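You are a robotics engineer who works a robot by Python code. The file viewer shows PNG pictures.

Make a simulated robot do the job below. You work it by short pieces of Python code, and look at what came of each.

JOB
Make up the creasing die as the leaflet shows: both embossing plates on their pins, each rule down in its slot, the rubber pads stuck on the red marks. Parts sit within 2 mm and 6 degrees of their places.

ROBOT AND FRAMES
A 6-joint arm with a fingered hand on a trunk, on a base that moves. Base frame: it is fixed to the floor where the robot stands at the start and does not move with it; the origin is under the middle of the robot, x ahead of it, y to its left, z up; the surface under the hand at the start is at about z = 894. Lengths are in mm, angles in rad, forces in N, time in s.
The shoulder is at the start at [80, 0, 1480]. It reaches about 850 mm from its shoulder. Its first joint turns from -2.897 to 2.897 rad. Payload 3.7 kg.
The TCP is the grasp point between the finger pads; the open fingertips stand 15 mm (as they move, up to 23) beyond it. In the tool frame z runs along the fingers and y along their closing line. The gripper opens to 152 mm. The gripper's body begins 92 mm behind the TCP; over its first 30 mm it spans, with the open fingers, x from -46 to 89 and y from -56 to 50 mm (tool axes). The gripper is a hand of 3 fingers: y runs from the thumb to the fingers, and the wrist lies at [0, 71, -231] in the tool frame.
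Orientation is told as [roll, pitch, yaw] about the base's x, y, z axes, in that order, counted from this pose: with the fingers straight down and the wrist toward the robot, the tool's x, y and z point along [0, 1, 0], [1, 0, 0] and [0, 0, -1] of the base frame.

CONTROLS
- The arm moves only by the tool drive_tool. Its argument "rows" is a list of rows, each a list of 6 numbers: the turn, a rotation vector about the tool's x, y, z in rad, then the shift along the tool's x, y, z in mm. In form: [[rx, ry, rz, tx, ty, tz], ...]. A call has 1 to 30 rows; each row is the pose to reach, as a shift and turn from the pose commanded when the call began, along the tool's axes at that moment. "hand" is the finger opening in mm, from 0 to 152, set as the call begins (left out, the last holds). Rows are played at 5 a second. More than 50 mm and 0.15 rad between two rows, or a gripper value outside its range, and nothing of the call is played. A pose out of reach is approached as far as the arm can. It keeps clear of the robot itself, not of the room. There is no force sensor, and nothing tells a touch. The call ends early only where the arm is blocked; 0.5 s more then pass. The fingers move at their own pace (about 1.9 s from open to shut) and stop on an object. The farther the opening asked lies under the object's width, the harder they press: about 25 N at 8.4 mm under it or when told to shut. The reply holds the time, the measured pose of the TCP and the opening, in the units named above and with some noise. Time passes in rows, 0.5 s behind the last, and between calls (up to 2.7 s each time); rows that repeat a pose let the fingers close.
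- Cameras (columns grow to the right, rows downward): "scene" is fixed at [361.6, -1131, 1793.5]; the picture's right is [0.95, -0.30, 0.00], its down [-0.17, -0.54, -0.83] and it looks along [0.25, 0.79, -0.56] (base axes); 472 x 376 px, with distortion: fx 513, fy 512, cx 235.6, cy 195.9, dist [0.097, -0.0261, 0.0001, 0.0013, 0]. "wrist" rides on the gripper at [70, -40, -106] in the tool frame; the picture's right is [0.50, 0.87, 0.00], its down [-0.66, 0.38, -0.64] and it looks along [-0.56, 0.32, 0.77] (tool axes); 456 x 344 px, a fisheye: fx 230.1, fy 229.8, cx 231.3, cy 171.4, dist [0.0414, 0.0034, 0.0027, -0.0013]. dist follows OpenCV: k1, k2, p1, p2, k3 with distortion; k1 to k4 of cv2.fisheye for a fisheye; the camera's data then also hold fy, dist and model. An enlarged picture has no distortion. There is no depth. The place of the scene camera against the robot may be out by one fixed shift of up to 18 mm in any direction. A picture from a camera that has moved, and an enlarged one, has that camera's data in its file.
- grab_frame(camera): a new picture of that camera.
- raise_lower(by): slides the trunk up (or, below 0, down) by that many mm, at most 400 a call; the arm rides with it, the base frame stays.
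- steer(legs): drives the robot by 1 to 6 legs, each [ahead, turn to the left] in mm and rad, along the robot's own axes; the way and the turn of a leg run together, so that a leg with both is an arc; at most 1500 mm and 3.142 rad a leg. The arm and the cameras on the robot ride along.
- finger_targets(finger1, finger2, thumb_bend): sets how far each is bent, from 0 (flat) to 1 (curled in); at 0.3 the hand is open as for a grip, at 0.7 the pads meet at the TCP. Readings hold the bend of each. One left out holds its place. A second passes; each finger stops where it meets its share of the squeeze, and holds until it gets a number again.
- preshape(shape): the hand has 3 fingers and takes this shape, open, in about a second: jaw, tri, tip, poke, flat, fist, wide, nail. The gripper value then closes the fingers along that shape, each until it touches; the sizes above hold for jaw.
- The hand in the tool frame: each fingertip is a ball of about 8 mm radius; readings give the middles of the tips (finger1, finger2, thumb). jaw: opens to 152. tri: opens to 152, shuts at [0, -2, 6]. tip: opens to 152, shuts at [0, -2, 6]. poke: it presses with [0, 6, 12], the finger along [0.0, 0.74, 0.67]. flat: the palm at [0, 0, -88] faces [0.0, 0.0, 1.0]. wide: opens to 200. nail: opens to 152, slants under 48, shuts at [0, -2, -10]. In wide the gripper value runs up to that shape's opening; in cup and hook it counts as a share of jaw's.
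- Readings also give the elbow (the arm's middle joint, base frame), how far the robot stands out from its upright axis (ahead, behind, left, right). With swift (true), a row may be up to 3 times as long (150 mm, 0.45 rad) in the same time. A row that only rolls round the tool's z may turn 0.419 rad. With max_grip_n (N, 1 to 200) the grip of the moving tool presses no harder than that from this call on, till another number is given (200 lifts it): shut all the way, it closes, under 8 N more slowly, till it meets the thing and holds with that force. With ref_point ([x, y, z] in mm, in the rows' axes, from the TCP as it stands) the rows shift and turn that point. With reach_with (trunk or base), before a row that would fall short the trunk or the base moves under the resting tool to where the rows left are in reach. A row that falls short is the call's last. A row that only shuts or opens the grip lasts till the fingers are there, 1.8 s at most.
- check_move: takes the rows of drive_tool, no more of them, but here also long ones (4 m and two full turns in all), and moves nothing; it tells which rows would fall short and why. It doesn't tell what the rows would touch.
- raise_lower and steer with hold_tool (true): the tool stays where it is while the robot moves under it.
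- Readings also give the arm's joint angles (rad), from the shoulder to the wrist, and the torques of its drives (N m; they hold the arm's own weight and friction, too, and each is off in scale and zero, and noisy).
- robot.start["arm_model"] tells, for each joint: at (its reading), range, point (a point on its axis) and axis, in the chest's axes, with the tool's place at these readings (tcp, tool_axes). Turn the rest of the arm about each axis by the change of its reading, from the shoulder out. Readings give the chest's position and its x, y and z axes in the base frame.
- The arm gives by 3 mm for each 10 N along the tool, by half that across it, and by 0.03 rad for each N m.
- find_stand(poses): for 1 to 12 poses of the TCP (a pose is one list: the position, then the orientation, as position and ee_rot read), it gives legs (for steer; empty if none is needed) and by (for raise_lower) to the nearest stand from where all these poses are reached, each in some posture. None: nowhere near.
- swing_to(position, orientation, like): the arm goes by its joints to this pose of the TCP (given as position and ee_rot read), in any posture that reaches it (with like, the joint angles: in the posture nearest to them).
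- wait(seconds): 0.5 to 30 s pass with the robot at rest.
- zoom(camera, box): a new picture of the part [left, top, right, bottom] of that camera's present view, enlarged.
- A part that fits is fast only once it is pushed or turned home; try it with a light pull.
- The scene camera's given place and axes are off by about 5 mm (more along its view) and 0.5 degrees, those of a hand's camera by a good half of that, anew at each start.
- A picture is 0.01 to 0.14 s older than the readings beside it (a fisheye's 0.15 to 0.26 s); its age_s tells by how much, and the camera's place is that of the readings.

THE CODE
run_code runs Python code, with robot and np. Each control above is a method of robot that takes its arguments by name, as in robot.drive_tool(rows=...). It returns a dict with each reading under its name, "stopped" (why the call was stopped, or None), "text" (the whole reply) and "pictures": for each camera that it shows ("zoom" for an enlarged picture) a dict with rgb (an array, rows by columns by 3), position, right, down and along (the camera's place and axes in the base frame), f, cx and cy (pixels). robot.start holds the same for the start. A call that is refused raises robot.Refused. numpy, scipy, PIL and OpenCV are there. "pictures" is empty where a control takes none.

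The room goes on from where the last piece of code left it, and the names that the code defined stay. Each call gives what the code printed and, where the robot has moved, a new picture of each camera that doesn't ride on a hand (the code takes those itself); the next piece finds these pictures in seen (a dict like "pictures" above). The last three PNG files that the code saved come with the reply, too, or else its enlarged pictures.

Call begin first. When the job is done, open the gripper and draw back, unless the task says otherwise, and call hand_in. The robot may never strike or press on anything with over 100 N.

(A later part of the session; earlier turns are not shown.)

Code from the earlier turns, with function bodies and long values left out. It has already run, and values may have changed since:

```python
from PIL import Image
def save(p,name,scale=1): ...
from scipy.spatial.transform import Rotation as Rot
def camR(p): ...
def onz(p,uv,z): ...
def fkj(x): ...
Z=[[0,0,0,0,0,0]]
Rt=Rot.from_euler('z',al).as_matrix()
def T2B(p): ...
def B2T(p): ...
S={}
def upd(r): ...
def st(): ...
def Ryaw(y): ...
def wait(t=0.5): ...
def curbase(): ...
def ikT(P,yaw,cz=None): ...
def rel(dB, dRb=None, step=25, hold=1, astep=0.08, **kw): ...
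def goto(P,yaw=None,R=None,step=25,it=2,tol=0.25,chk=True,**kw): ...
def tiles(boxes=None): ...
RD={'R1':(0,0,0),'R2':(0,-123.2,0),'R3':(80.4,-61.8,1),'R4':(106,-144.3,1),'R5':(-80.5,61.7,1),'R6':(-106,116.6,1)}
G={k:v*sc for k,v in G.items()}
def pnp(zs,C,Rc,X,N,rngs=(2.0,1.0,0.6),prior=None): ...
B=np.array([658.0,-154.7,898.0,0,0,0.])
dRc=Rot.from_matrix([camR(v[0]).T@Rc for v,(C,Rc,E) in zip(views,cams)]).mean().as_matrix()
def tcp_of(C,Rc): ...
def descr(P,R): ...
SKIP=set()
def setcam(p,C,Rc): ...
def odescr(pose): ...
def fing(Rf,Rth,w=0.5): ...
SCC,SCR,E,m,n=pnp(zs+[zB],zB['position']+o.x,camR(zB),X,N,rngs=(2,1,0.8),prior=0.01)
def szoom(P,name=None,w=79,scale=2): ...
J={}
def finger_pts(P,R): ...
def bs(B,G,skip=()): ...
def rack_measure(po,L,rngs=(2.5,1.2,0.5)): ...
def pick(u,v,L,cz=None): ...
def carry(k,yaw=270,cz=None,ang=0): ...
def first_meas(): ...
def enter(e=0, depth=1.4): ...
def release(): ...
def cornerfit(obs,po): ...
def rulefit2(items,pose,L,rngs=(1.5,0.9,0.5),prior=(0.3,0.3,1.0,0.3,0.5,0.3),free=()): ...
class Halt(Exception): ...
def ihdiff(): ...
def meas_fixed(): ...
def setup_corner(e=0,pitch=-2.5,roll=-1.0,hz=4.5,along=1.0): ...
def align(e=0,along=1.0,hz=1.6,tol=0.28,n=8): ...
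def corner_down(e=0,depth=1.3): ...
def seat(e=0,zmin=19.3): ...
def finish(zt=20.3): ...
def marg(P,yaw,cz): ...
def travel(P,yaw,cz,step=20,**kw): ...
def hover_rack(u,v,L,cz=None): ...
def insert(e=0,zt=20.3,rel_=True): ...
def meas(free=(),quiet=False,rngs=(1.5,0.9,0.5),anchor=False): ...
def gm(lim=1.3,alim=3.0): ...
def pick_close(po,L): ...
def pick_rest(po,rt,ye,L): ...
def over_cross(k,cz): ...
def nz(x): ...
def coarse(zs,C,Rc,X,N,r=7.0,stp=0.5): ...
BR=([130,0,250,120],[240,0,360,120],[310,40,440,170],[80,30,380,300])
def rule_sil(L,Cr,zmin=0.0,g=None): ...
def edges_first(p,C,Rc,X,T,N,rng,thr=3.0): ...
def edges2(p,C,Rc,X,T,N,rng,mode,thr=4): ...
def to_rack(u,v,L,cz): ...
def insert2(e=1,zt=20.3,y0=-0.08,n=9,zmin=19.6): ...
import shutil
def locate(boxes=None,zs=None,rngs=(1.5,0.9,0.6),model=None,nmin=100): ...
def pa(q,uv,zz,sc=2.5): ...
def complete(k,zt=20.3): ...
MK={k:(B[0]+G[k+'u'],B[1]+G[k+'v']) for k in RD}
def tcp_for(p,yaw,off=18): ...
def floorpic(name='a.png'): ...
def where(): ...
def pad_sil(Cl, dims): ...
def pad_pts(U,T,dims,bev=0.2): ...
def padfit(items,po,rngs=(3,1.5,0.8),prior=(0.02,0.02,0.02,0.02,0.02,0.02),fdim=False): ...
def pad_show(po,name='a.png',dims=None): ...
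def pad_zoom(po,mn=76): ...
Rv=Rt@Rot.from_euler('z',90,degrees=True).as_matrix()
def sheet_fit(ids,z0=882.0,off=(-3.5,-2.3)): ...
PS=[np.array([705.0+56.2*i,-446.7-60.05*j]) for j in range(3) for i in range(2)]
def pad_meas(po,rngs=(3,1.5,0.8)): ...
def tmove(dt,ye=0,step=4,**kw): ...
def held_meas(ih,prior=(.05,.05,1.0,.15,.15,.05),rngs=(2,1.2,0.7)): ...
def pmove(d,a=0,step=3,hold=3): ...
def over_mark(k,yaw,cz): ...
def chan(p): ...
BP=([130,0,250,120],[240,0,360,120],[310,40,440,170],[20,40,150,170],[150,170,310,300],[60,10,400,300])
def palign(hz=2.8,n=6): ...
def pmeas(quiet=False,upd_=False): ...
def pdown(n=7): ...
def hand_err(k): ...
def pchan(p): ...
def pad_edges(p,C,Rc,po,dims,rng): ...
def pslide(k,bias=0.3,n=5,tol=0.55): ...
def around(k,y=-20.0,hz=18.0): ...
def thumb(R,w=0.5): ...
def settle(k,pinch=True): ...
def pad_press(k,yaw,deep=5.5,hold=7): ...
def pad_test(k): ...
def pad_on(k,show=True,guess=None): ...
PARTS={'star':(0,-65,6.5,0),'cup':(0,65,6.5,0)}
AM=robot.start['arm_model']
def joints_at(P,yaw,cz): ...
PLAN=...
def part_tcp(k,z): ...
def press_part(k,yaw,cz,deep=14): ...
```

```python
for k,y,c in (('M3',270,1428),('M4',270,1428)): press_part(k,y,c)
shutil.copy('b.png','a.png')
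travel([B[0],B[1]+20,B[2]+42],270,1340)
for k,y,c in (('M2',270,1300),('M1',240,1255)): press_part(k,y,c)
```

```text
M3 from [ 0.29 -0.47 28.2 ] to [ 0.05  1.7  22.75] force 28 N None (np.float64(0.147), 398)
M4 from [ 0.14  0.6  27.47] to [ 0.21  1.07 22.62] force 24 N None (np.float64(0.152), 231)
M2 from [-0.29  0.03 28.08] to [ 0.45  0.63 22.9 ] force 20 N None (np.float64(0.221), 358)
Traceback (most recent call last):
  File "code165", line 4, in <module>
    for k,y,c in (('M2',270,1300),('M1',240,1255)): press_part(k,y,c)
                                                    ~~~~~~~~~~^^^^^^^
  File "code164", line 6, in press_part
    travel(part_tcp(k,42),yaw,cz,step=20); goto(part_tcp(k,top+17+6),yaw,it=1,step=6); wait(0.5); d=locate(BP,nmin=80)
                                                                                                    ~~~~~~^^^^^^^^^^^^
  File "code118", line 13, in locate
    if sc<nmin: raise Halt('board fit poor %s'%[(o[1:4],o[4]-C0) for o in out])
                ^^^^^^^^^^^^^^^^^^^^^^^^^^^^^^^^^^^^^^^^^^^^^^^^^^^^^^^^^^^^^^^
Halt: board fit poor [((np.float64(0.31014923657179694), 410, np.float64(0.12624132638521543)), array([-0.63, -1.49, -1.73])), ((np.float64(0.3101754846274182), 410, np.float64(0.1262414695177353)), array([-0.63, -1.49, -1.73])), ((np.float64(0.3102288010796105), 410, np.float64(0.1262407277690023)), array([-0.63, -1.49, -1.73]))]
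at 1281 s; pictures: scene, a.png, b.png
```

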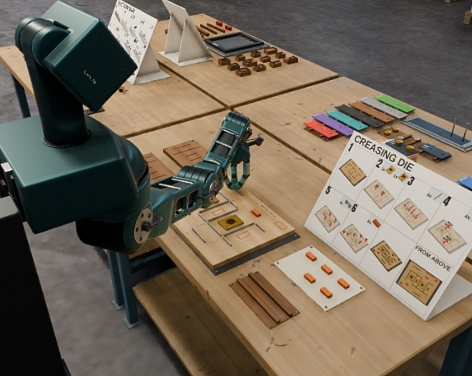

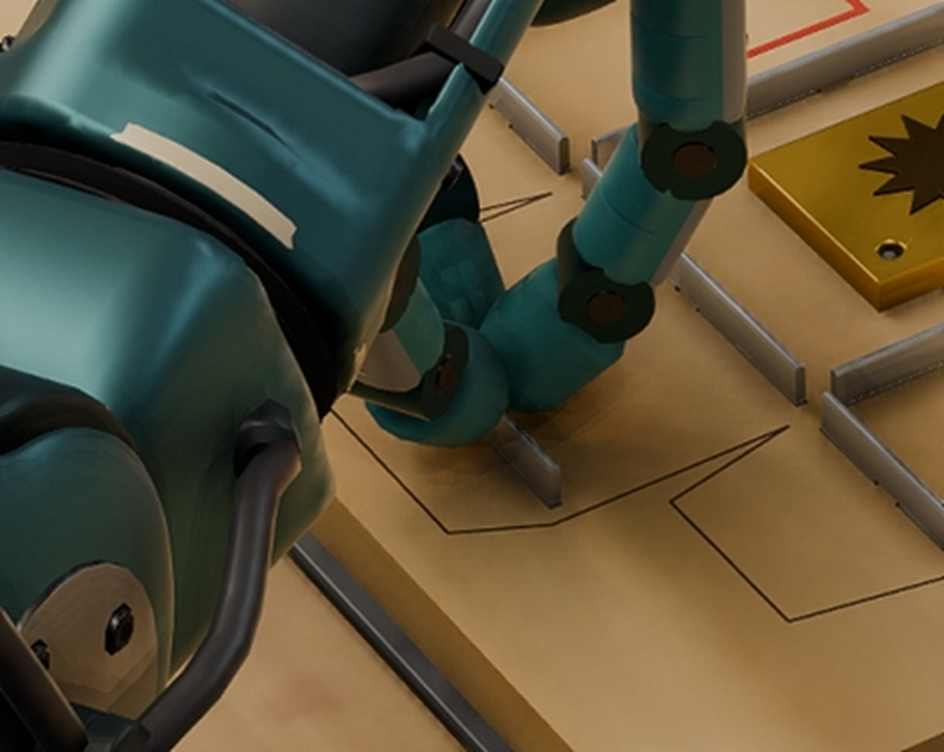

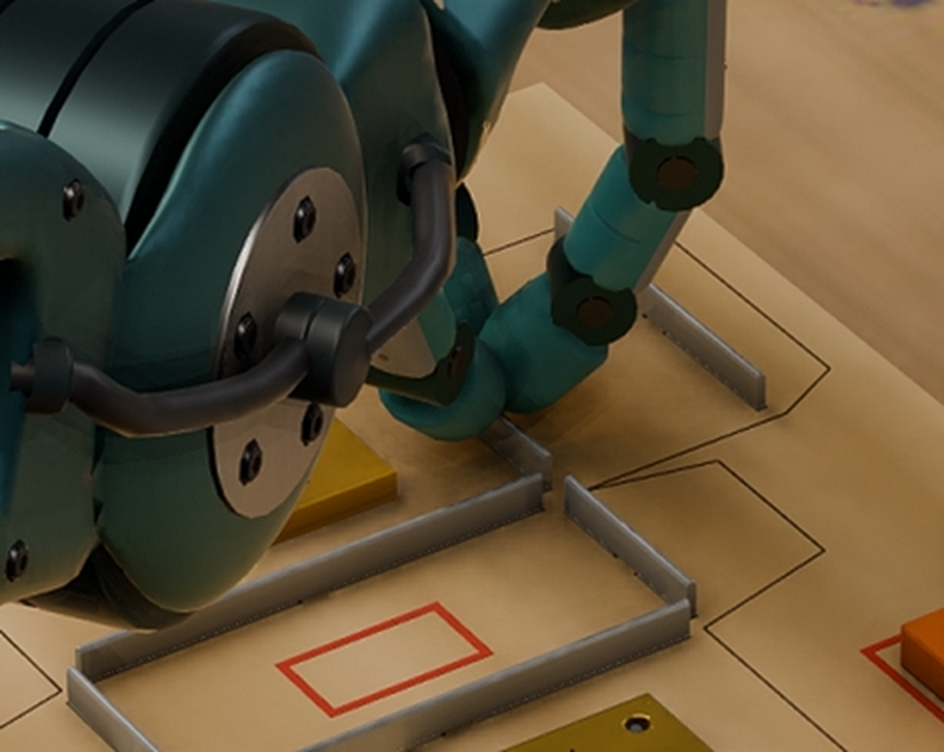

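```python
def locate(boxes=None,zs=None,rngs=(1.5,0.9,0.6),model=None,nmin=100):
    if zs is None: zs=tiles(BR if boxes is None else boxes)
    X,N=bs(B,G,SKIP) if model is None else model; C0=np.array(zs[0]['position']); R0_=camR(zs[0])@dRc
    out=[]
    for j in range(3):
        C1=C0+J['off'] if j==0 else coarse(zs[-1:] if j==1 else zs[:-1],C0+[0,0,-0.5],R0_,X,N)
        try:
            C,Rc,E,m,n=pnp(zs,C1,R0_,X,N,rngs=(1.6,1.2),prior=np.array([.1,.1,.5,3,3,3]))
            C,Rc,E,m,n=pnp(zs,C,Rc,X,N,rngs=tuple(rngs[1:]))
        except Exception as ex: continue
        da=np.degrees(np.linalg.norm(Rot.from_matrix(R0_.T@Rc).as_rotvec()))
        out.append((n*(m<(0.38 if n>250 else 0.3) and np.linalg.norm(C-C0)<7 and da<0.9),m,n,da,C,Rc))
    sc,m,n,da,C,Rc=max(out,key=lambda o:o[0])
    if sc<nmin: raise Halt('board fit poor %s'%[(o[1:4],o[4]-C0) for o in out])
    J['off']=C-C0
    S['zs']=zs; S['C']=C; S['Rc']=Rc; S['fit']=(round(float(m),3),n); S['vP'],S['vR']=tcp_of(C,Rc); S['alts']=[(round(o[1],2),o[2],round(o[3],2)) for o in out]
    return descr(S['vP'],S['vR'])
press_part('M1',240,1255); shutil.copy('b.png','a.png')
travel([B[0]+50,B[1]+10,B[2]+42],270,1380)
for k,y,c in (('S1',270,1380),('S2',270,1428),('S4',270,1428),('S3',270,1428)): press_part(k,y,c)
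```

```text
M1 from [-0.13  0.28 28.02] to [ 0.7  -0.26 24.8 ] force 22 N None (0.259, 358)
S1 from [ 0.28 -0.26 28.35] to [ 0.58  1.19 22.68] force 21 N None (0.219, 439)
S2 from [-0.13  0.38 27.99] to [ 0.23  1.2  22.66] force 21 N None (0.126, 433)
S4 from [ 0.8  -0.42 26.98] to [ 0.25  0.84 22.29] force 23 N None (0.146, 221)
Traceback (most recent call last):
  File "code166", line 20, in <module>
    for k,y,c in (('S1',270,1380),('S2',270,1428),('S4',270,1428),('S3',270,1428)): press_part(k,y,c)
                                                                                    ~~~~~~~~~~^^^^^^^
  File "code164", line 21, in press_part
    assert d[2]-B[2]>top+14.5
           ^^^^^^^^^^^^^^^^^^
AssertionError
at 1323 s; pictures: scene, a.png, b.png
```

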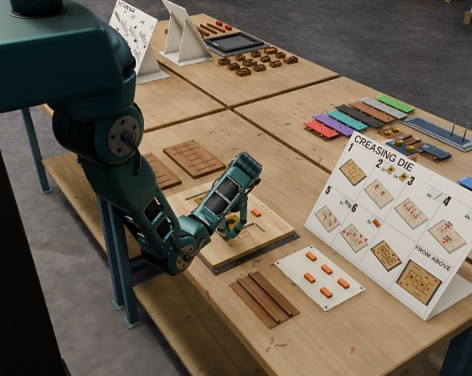

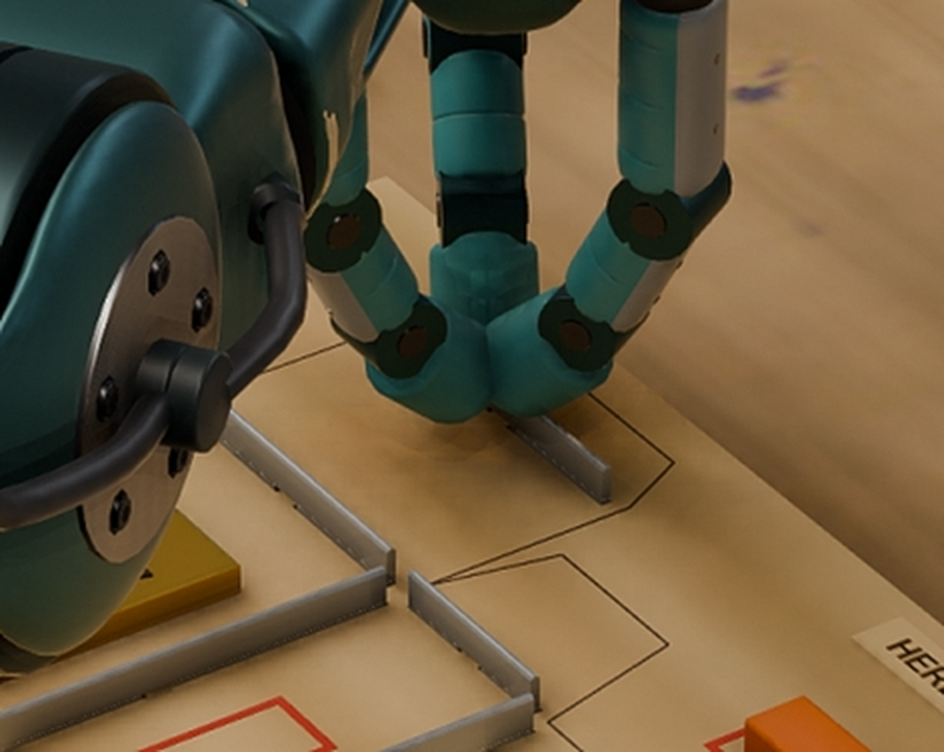

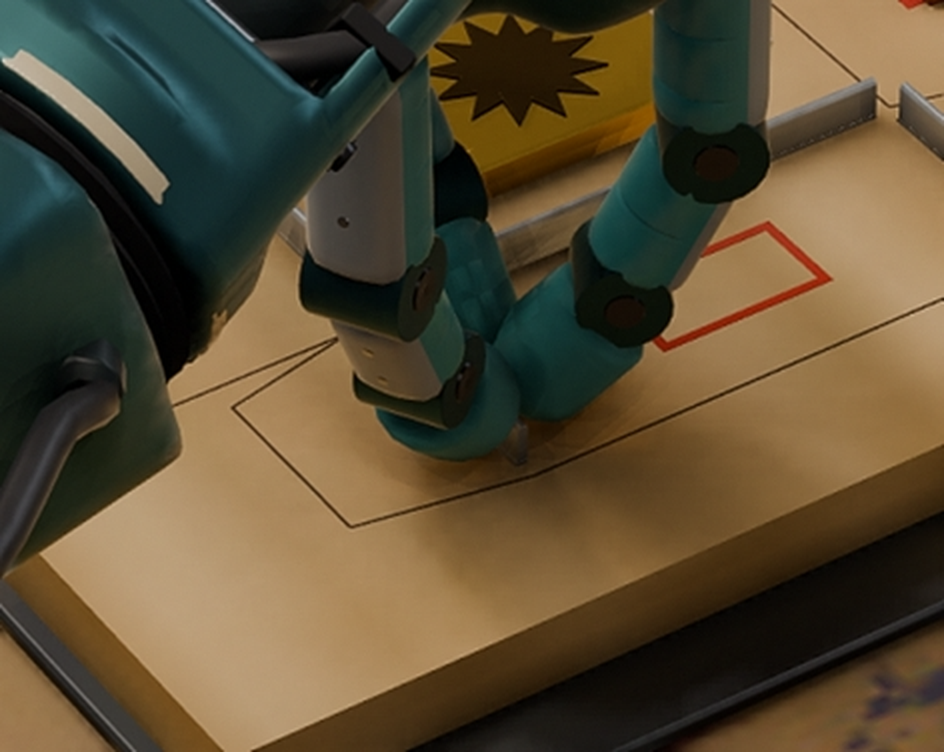

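```python
try: press_part('S3',270,1428)
except AssertionError as ex: print('guard',ex)
st()
fing(10,48,1.5); p=tcp_for((MK['R3'][0]+0.3,MK['R3'][1]-5.2),270,20.5); travel([p[0],p[1],B[2]+42],270,1428); wait(0.5)
def pad_on(k,show=True):
    Rk=Rv if RD[k][2] else Rt; c=np.array(MK[k]); z=pad_zoom((T2B([*c,B[2]]),Rk)); d=locate(zs=[z]+tiles(BP),nmin=80)
    its=[(z,S['C'],S['Rc'],1)]; ax=B2T(Rk[:,0])[:2]; res=[]
    for s in (0,-3,3,-6,6):
        p1,ft,dm=padfit(its,(T2B([*(c+s*ax),B[2]]),Rk),rngs=(3,2,1.2,0.7),prior=(.02,.02,30,30,30,.02)); ne=int((S['pE'][0][:,3]==0).sum()); res.append((ft[1][0]+2*ne,p1,ft,S['pE'],ne))
        if ne>=9: break
    _,p1,ft,S['pE'],ne=max(res,key=lambda r:r[0]); o=odescr(p1); e=o[:3]-[*c,B[2]]; a=(o[5]-90*RD[k][2]+90)%180-90
    print(k,'lies at',e[:2],'ang %.2f'%a,ft,'ends',ne,'tcpz %.2f'%(d[2]-B[2]),'%.2f/%d'%S['fit'])
    if show: pad_show(p1)
    return p1,e,a
p1,e,a=pad_on('R3'); print(S['r']['fingertips'])
```

```text
S3 from [-0.1   0.34 27.65] to [ 0.68  1.29 22.56] force 19 N None (0.142, 369)
T [ 714.48 -294.14  939.4 ] rp [0.002, 0.001] yawT 270.05 q [-0.26  0.58  1.14  0.67 -1.52  1.86] cz 1430.7 w 0.0 t 1331.8
tips [[8.9, 5.7, 6.1], [-9.2, 5.4, 5.9], [0.0, -47.7, 5.9]] [0.69, 0.69, 0.49]
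R3 lies at [1.96 2.87] ang -0.15 (0.01, [18]) ends 4 tcpz 42.46 0.17/320
[[8.9, 5.7, 6.1], [-9.2, 5.4, 5.9], [0.0, -47.7, 5.9]]
at 1336 s; pictures: scene, b.png, a.png
```

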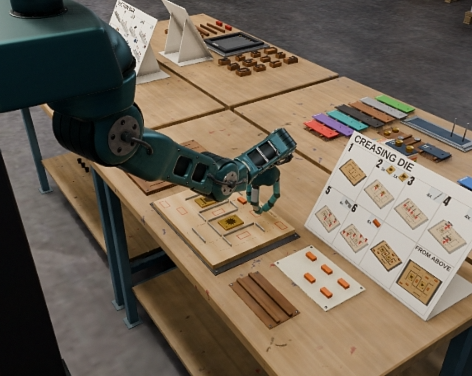

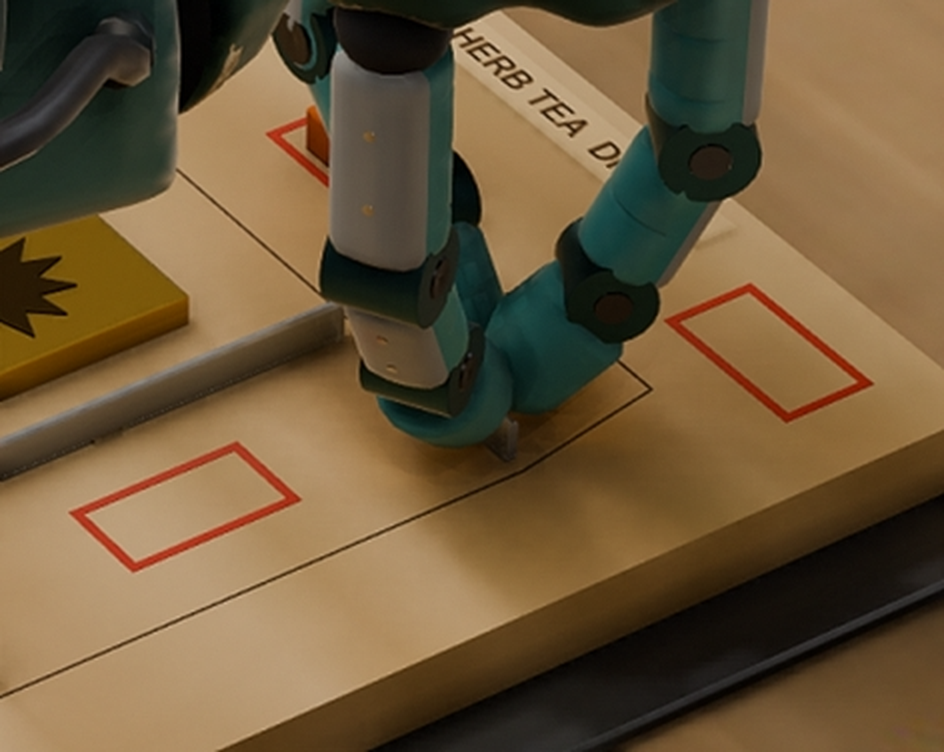

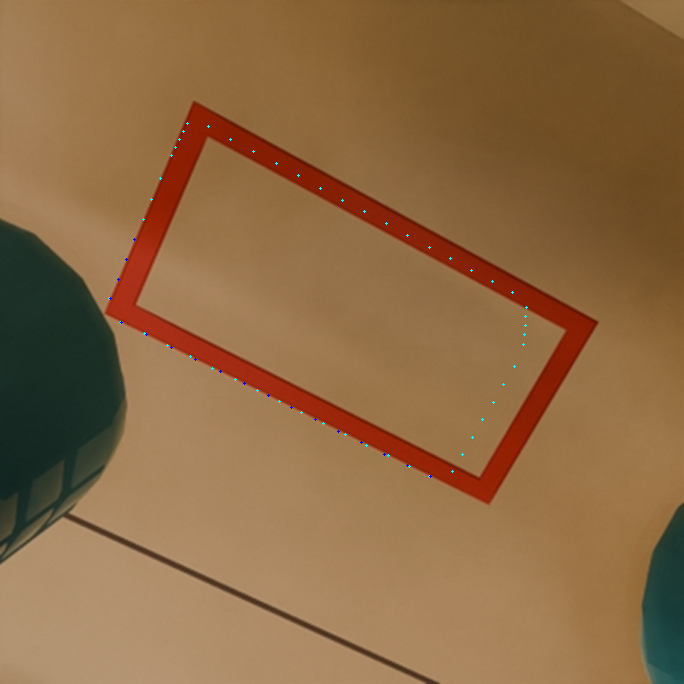

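```python
save(robot.grab_frame(camera='wrist')['pictures']['wrist'],'a.png',3); szoom([*MK['R3'],B[2]],'b.png',w=110,scale=2.5); st(); print(S['r']['text'])
```

```text
T [ 743.25 -245.61  940.1 ] rp [-0.001, 0.0] yawT 269.93 q [-0.34  0.76  0.8   0.67 -1.36  1.82] cz 1430.7 w 38.6 t 1336.2
time: 1336.2
position: [782.4, -24.4, 940.1]
ee_rot: [-0.001, 0.0, -1.284]
grip_width: 38.6
shape: fingers
bend: [0.69, 0.69, 0.49]
fingertips: [[8.9, 5.7, 6.1], [-9.2, 5.4, 5.9], [0.0, -47.7, 5.9]]
joint angles: [-0.335, 0.763, 0.0, 0.799, 0.67, -1.356, 1.82]
joint torques: [-0.05, 19.49, 1.61, 7.26, 0.72, 0.15, -0.09]
elbow: [590.6, -242.3, 1208.5]
trunk travel left (down, up): [-791.0, 49.0]
robot x, y, heading: [295.5, -417.1, 0.278]
stands out: [668.0, 268.0, 324.0, 304.0]
chest position: [298.4, -416.0, 1430.7]
chest axes: [[0.9611, 0.2763, -0.0001], [-0.2763, 0.9611, -0.0001], [0.0001, 0.0001, 1.0]]
at 1336 s; pictures: a.png, b.png
```

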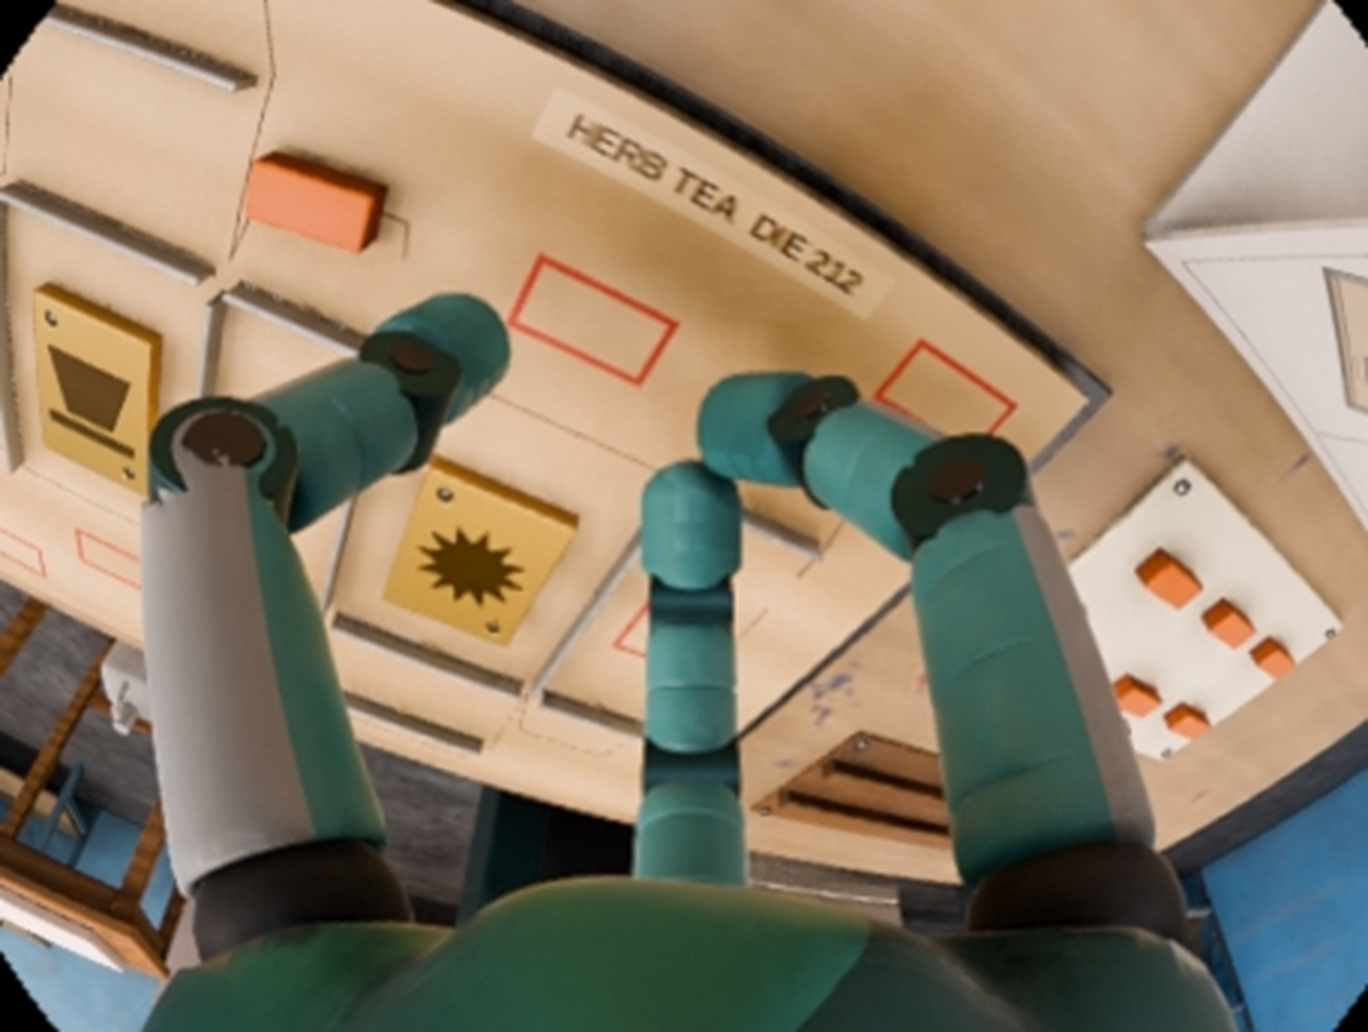

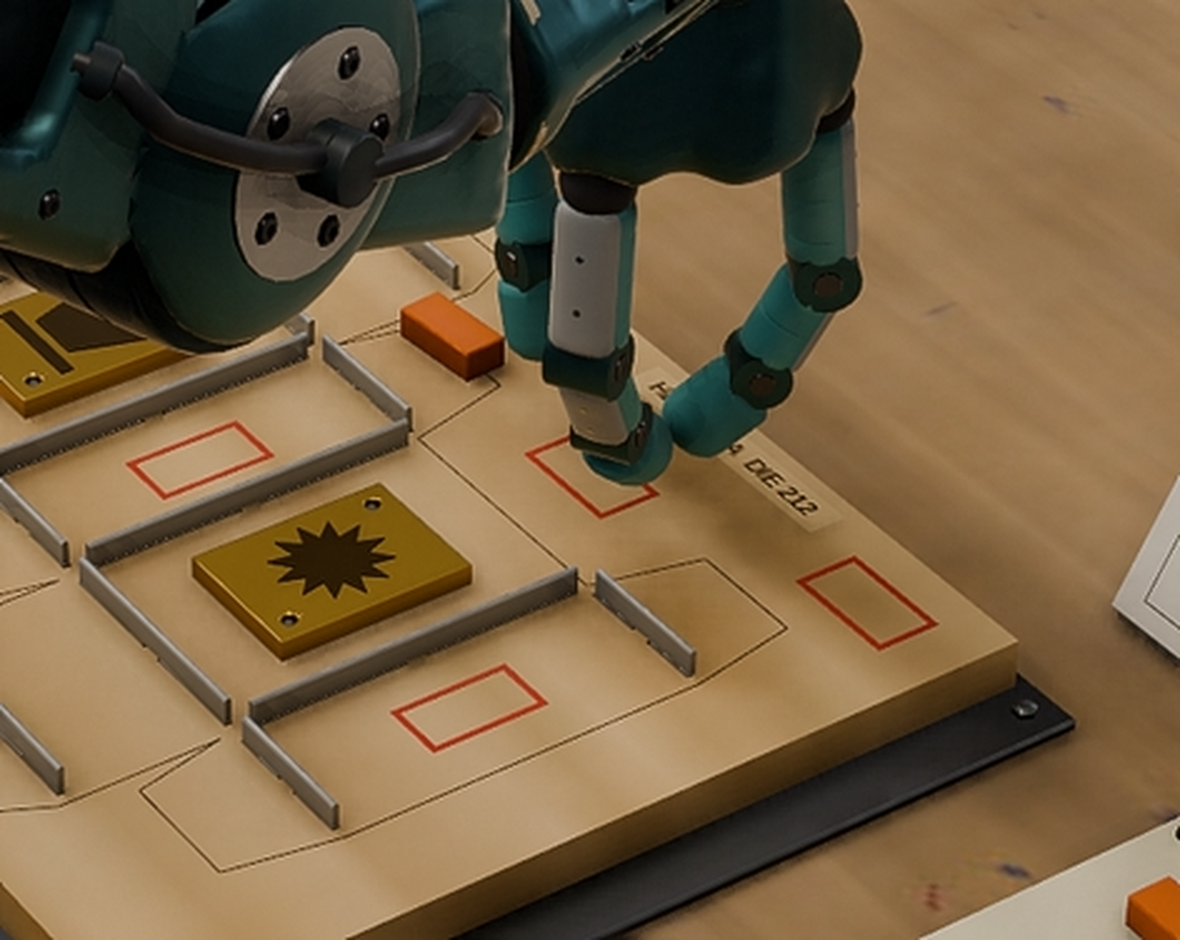

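```python
d=locate(BP,nmin=80)
p=robot.grab_frame(camera='wrist')['pictures']['wrist']; q=setcam(p,S['C'],S['Rc']); g=B2T(onz(q,[310/3,208/3],B[2]+10)[0]); print(g)
po=(T2B([g[0],g[1],B[2]]),Rv); z=pad_zoom(po); z3=szoom([g[0],g[1],B[2]+5],w=40)
p1,ft,dm=padfit([(z,S['C'],S['Rc'],1),(z3,SCC,SCR,1)],po,rngs=(4,3,2,1.2,0.7),prior=(.02,.02,.02,.02,.02,.02)); print(odescr(p1),odescr(p1)[:2]-MK['R3'],ft); LOOSE=p1
save(z,'a.png',2.2)
z4=szoom([*PS[2],889],w=40)
Image.fromarray(np.hstack([np.asarray(z3['rgb'])[100:280,130:340],np.asarray(z4['rgb'])[100:280,130:340]]).astype(np.uint8)).resize((1680,720),Image.LANCZOS).save('b.png')
```

```text
[ 744.69 -151.78  908.  ]
[ 744.19 -150.47  897.87    2.8     1.     95.51] [ 1.19 69.23] (0.12, [46, 42])
at 1336 s; pictures: a.png, b.png
```

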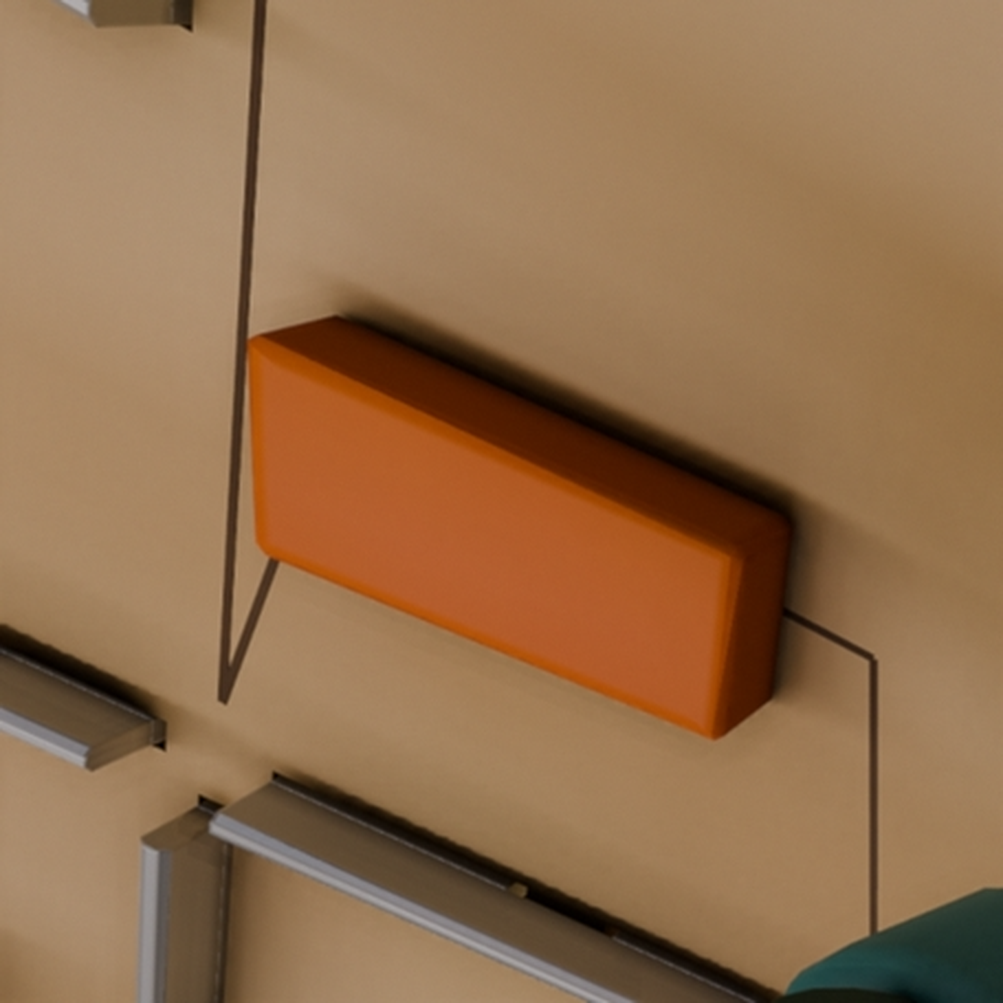

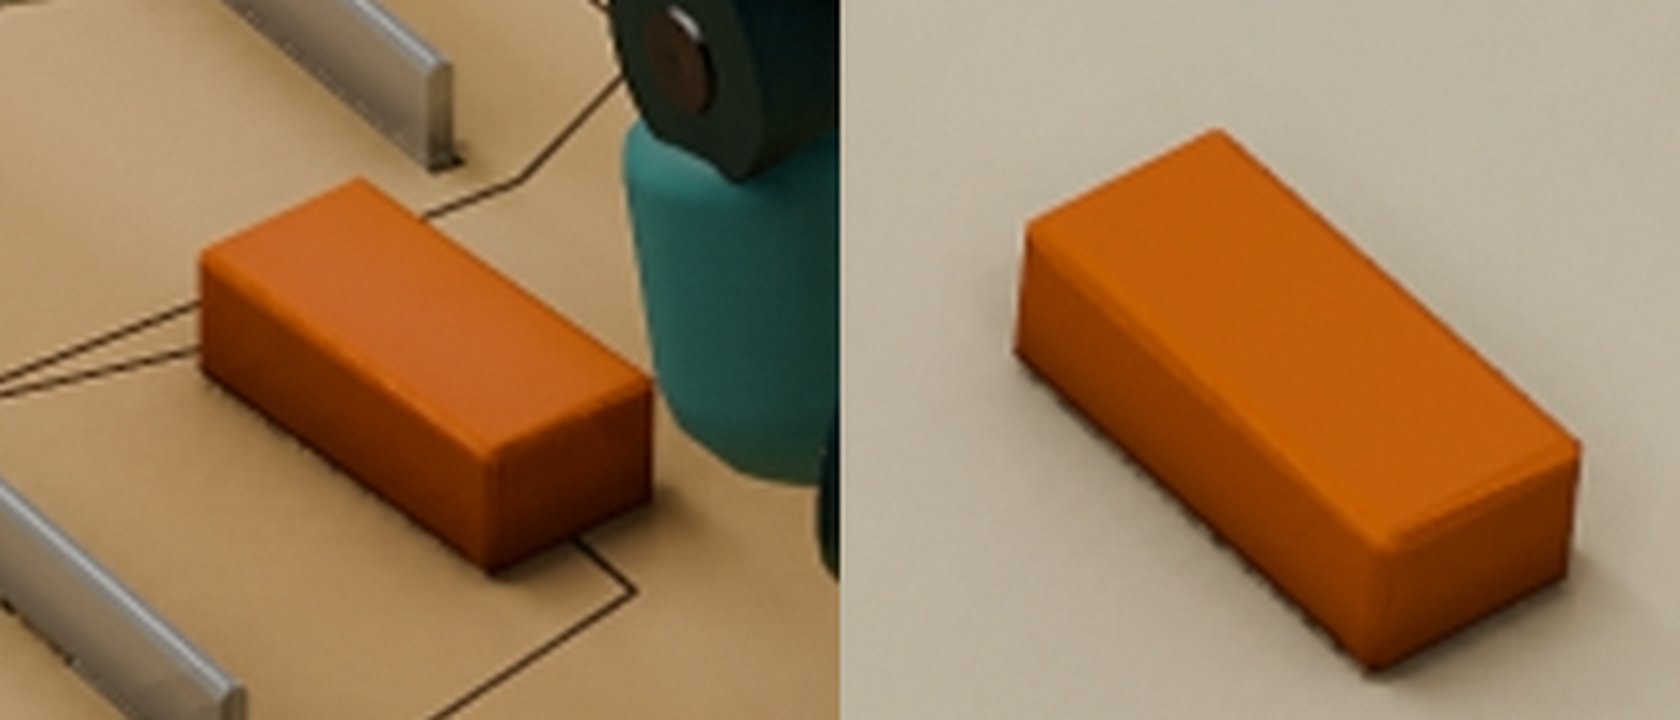

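```python
MK['X']=(744.2,-150.5); RD['X']=(0,0,1); SKIP.add('X')
upd(robot.drive_tool(rows=Z,max_grip_n=5))
p=tcp_for(MK['X'],275.5,20.5); print([round(float(marg([p[0],p[1],z],275.5,c)),2) for c in (1340,1380,1430) for z in (915,945)])
travel([p[0],p[1],B[2]+42],275.5,1360,step=10); wait(0.5); st()
p1,e,a=pad_on('X'); print(S['vR'].T@(p1[0]-S['vP']))
```

```text
[0.32, 0.44, -9.0, 0.26, -9.0, -9.0]
T [ 746.41 -172.29  939.3 ] rp [-0.002, -0.001] yawT 275.20 q [-0.46  0.94  0.69  0.66 -1.39  1.89] cz 1362.8 w 38.6 t 1340.8
X lies at [0.28 0.17] ang 5.16 (0.06, [49]) ends 20 tcpz 41.10 0.25/472
[  1.48 -23.19  41.06]
at 1341 s; pictures: scene, a.png
```

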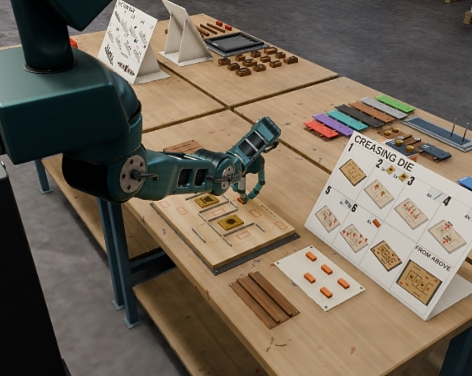

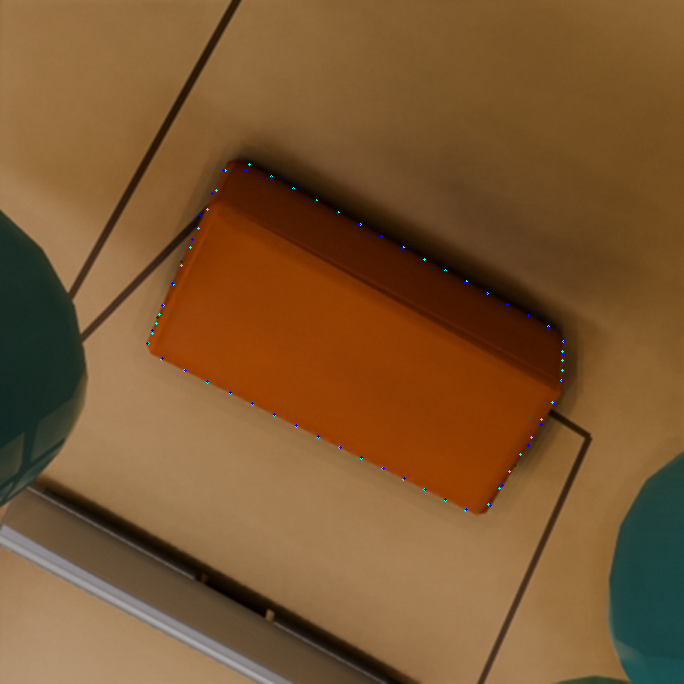

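```python
def around(k,y=-20.5,hz=18.0):
    for i in range(4):
        p1,e,a=pad_on(k,False); t=S['vR'].T@(p1[0]-S['vP']); d=t-[0.3,y,hz]
        if abs(d[2])<0.6 and np.abs(d[:2]).max()<1.3: break
        assert np.abs(d[:2]).max()<5
        if d[2]>16: d[2]-=13
        elif d[2]>6: d[2]-=1.0
        tmove(d,step=3)
    print('in tool',t); return p1
p1=around('X',y=-20.0); ih=(S['vR'].T@(p1[0]-S['vP']),S['vR'].T@p1[1])
print(thumb(34,1.0)); ih=(np.array([0.6,-16.8,ih[0][2]]),ih[1])
rel([0,0,4],step=1,hold=1); rel([0,0,14],step=4,hold=3)
po,J['pih']=held_meas(ih,prior=(.05,.05,3.0,1,.5,.05)); pad_show(po)
```

```text
X lies at [0.29 0.18] ang 5.21 (0.07, [42]) ends 19 tcpz 41.10 0.25/473
X lies at [0.27 0.18] ang 5.17 (0.07, [50]) ends 20 tcpz 31.34 0.23/451
X lies at [0.28 0.18] ang 5.08 (0.08, [50]) ends 20 tcpz 19.82 0.22/441
X lies at [0.31 0.18] ang 5.05 (0.06, [41]) ends 19 tcpz 17.70 0.22/427
in tool [ -0.53 -20.21  17.67]
[[8.5, 5.1, 6.6], [-9.7, 6.4, 7.1], [-0.5, -36.0, 7.8]]
held [ 743.9  -153.88  915.21   -0.01    0.09   89.73] (0.05, [30]) in tool [ -1.33 -15.59  17.69]
at 1350 s; pictures: scene, a.png
```

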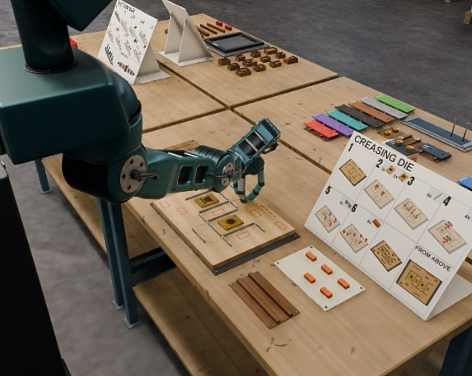

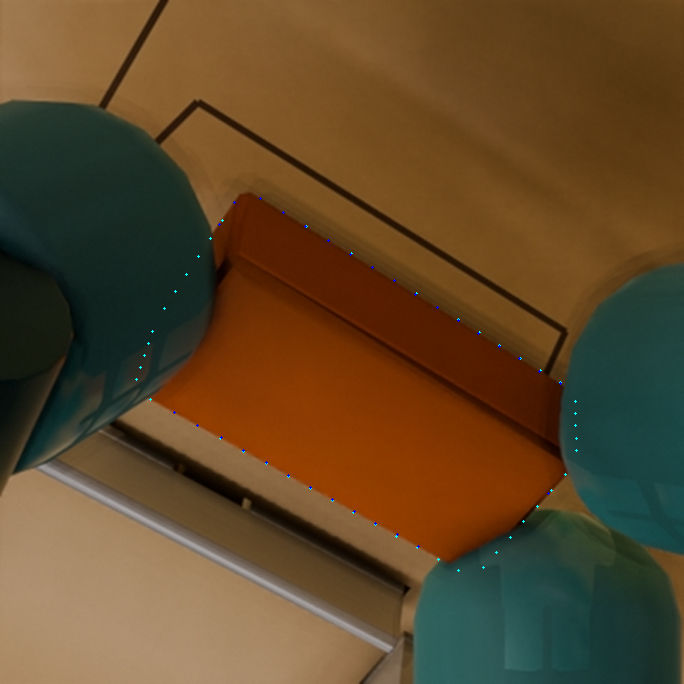

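```python
def over_mark(k,yaw,cz,zt=955):
    J['mark']=k; ax=B2T(Ryaw(yaw)@J['pih'][1][:,0]); a=(np.degrees(np.arctan2(ax[1],ax[0]))-90*RD[k][2]+90)%180-90; yaw=yaw-a
    R=Ryaw(yaw); p=np.r_[MK[k],0]-B2T(R@(J['pih'][0]*[1,1,0]))
    if B2T(S['P'])[2]<zt-4: rel([0,0,zt-B2T(S['P'])[2]],step=10)
    travel([p[0],p[1],zt],yaw,cz,step=15); goto([p[0],p[1],931],yaw,it=1,step=8); wait(0.5); st()
def pdown(n=8):
    e,a=J['pe'],J['pa']; lag=0
    for i in range(n):
        off=np.hypot(*e[:2])
        if off>3: raise Halt('off the mark')
        d=np.r_[(-0.6*e[:2] if off>0.7 else [0,0]),-1.0]
        z0=e[2]; pmove(d,step=1); e,a=pmeas(); lag=max(0,lag+(e[2]-z0)-d[2])
        if e[2]<0.25 or (e[2]<0.9 and lag>0.7): return True
    return False
over_mark('R3',270,1385,zt=940); pmeas(upd_=True); print(palign(hz=2.5)); print(pdown()); pad_show(J['pp'])
```

```text
T [ 746.24 -232.    930.  ] rp [0.0, 0.0] yawT 275.38 q [-0.35  0.81  0.85  0.68 -1.48  1.83] cz 1381.6 w 26.9 t 1354.6
off [-0.91  0.7  14.89] ang -0.24 up [ 0.04 -0.05] ih [ -1.26 -15.63  17.7 ] tcpz 32.60 (0.07, [29]) 0.21/287 tq 7.5
off [-0.91  0.71 14.88] ang -0.22 up [ 0.06 -0.05] ih [ -1.27 -15.63  17.72] tcpz 32.60 (0.07, [29]) 0.22/291 tq 7.5
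off [0.48 0.35 1.78] ang -0.30 up [-0.05 -0.06] ih [ -1.29 -15.65  17.71] tcpz 19.50 (0.05, [29]) 0.22/242 tq 8.0
True
off [0.38 0.32 0.73] ang -0.30 up [-0.03 -0.05] ih [ -1.33 -15.64  17.71] tcpz 18.45 (0.05, [24]) 0.21/238 tq 7.7
off [0.39 0.35 0.74] ang -0.43 up [-0.03 -0.05] ih [ -1.33 -15.65  17.71] tcpz 18.47 (0.04, [29]) 0.19/228 tq 7.3
True
at 1358 s; pictures: scene, a.png
```

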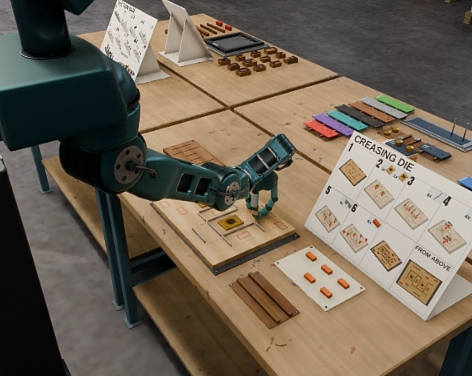

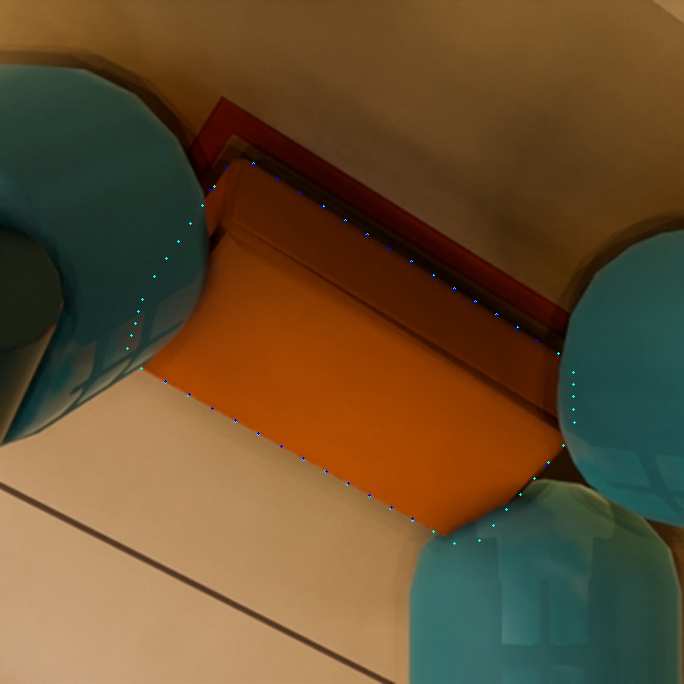

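```python
pmove([0,0,-0.5],step=1); pmeas(); print(thumb(38.5)); p1,e,a=settle('R3',pinch=False)
```

```text
off [ 0.1   0.36 -0.02] ang -1.21 up [-0.06 -0.14] ih [ -1.56 -15.57  17.71] tcpz 17.69 (0.04, [28]) 0.19/235 tq 5.6
[[9.3, 4.9, 6.6], [-7.4, 4.7, 6.6], [0.0, -40.0, 7.1]]
R3 lies at [1.28 3.33] ang -0.57 (0.05, [31]) ends 8 tcpz 16.69 0.22/218
Traceback (most recent call last):
  File "code173", line 1, in <module>
    pmove([0,0,-0.5],step=1); pmeas(); print(thumb(38.5)); p1,e,a=settle('R3',pinch=False)
                                                                  ~~~~~~^^^^^^^^^^^^^^^^^^
  File "code155", line 5, in settle
    pslide(k,bias=0.9)
    ~~~~~~^^^^^^^^^^^^
  File "code150", line 5, in pslide
    if np.hypot(*d)>4: raise Halt('too far')
                       ^^^^^^^^^^^^^^^^^^^^^
Halt: too far
at 1360 s; pictures: scene, a.png
```

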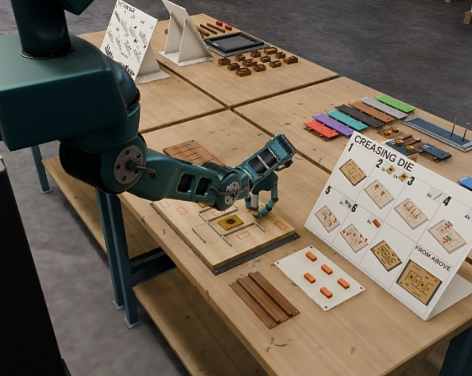

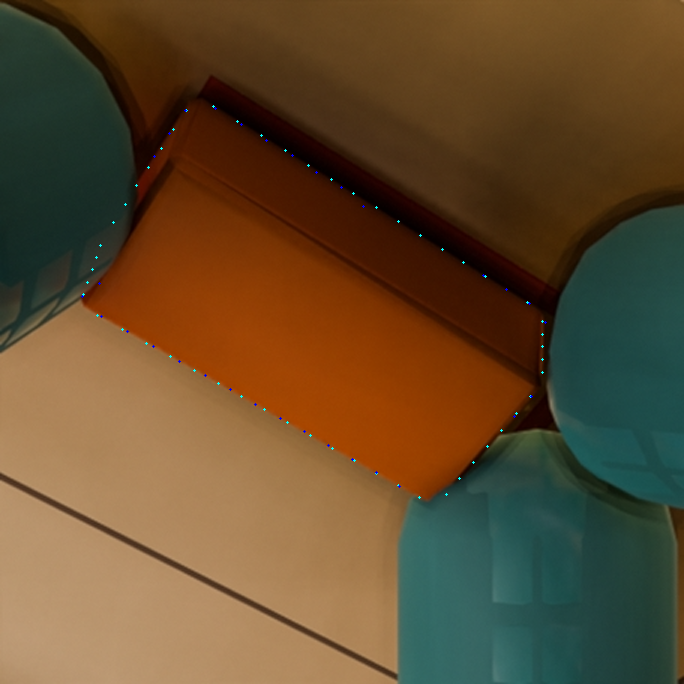

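```python
def pslide(k,bias=0.3,n=6,tol=0.5):
    for i in range(n+1):
        p1,e,a=pad_on(k); J['pp']=p1; d=-e[:2]+bias*B2T(S['vR'][:,1])[:2]; tz=B2T(S['vP'])[2]-B[2]; dz=18.1-tz if abs(18.1-tz)>0.75 else 0
        if (np.hypot(*d)<tol+0.04*i and abs(a)<2.0) or i==n: print('   in tool',S['vR'].T@(p1[0]-S['vP']),S['r']['fingertips']); return e,a
        if np.hypot(*d)>6: raise Halt('too far')
        pmove([*(0.8*d),0.8*dz],-0.8*a if abs(a)>1.3 else 0,step=1)
rel([0,0,1.8],step=1,hold=3); e,a=pslide('R3',bias=0.2)
```

```text
R3 lies at [0.35 2.51] ang -0.71 (0.08, [35]) ends 8 tcpz 18.25 0.27/229
R3 lies at [-0.32 -0.3 ] ang -0.74 (0.11, [36]) ends 9 tcpz 18.99 0.21/232
   in tool [ -1.82 -17.44  18.97] [[9.3, 4.9, 6.6], [-7.4, 4.7, 6.6], [-0.1, -40.3, 6.1]]
at 1363 s; pictures: scene, a.png
```

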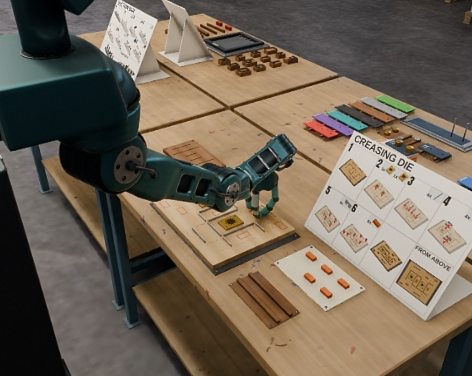

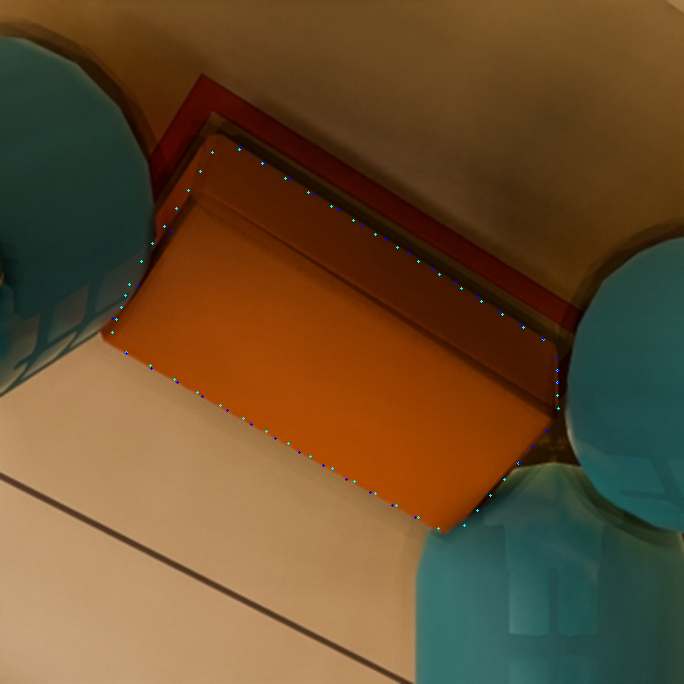

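```python
R=S['vR']; J['pih']=(np.array([-0.7,-18.4,16.7]),R.T@J['pp'][1]); pmeas(upd_=True); pad_show(J['pp']); shutil.copy('a.png','b.png')
for i in range(4):
    e=J['pe']; d=np.array([0,-0.3,0.6])-e
    if np.hypot(*d[:2])<0.55 and e[2]<1.1: break
    pmove(0.8*d,step=1); pmeas(upd_=True)
print(thumb(42)); p1,e,a=pad_on('R3')
```

```text
off [1.03 0.76 2.27] ang -0.82 up [ 0.07 -0.06] ih [ -0.38 -18.4   16.7 ] tcpz 18.97 (0.03, [36]) 0.22/240 tq 7.2
off [-0.09 -0.86  0.42] ang -0.89 up [-0.01 -0.03] ih [ -0.44 -18.3   16.7 ] tcpz 17.13 (0.01, [25]) 0.23/241 tq 7.1
off [-0.03 -0.74  0.51] ang -0.87 up [-0.01 -0.04] ih [ -0.43 -18.29  16.7 ] tcpz 17.22 (0.01, [25]) 0.22/244 tq 7.2
[[9.3, 4.9, 6.6], [-7.4, 4.7, 6.6], [-0.2, -42.8, 6.4]]
R3 lies at [-0.53 -0.21] ang -0.65 (0.03, [27]) ends 11 tcpz 17.21 0.22/242
at 1366 s; pictures: scene, b.png, a.png
```

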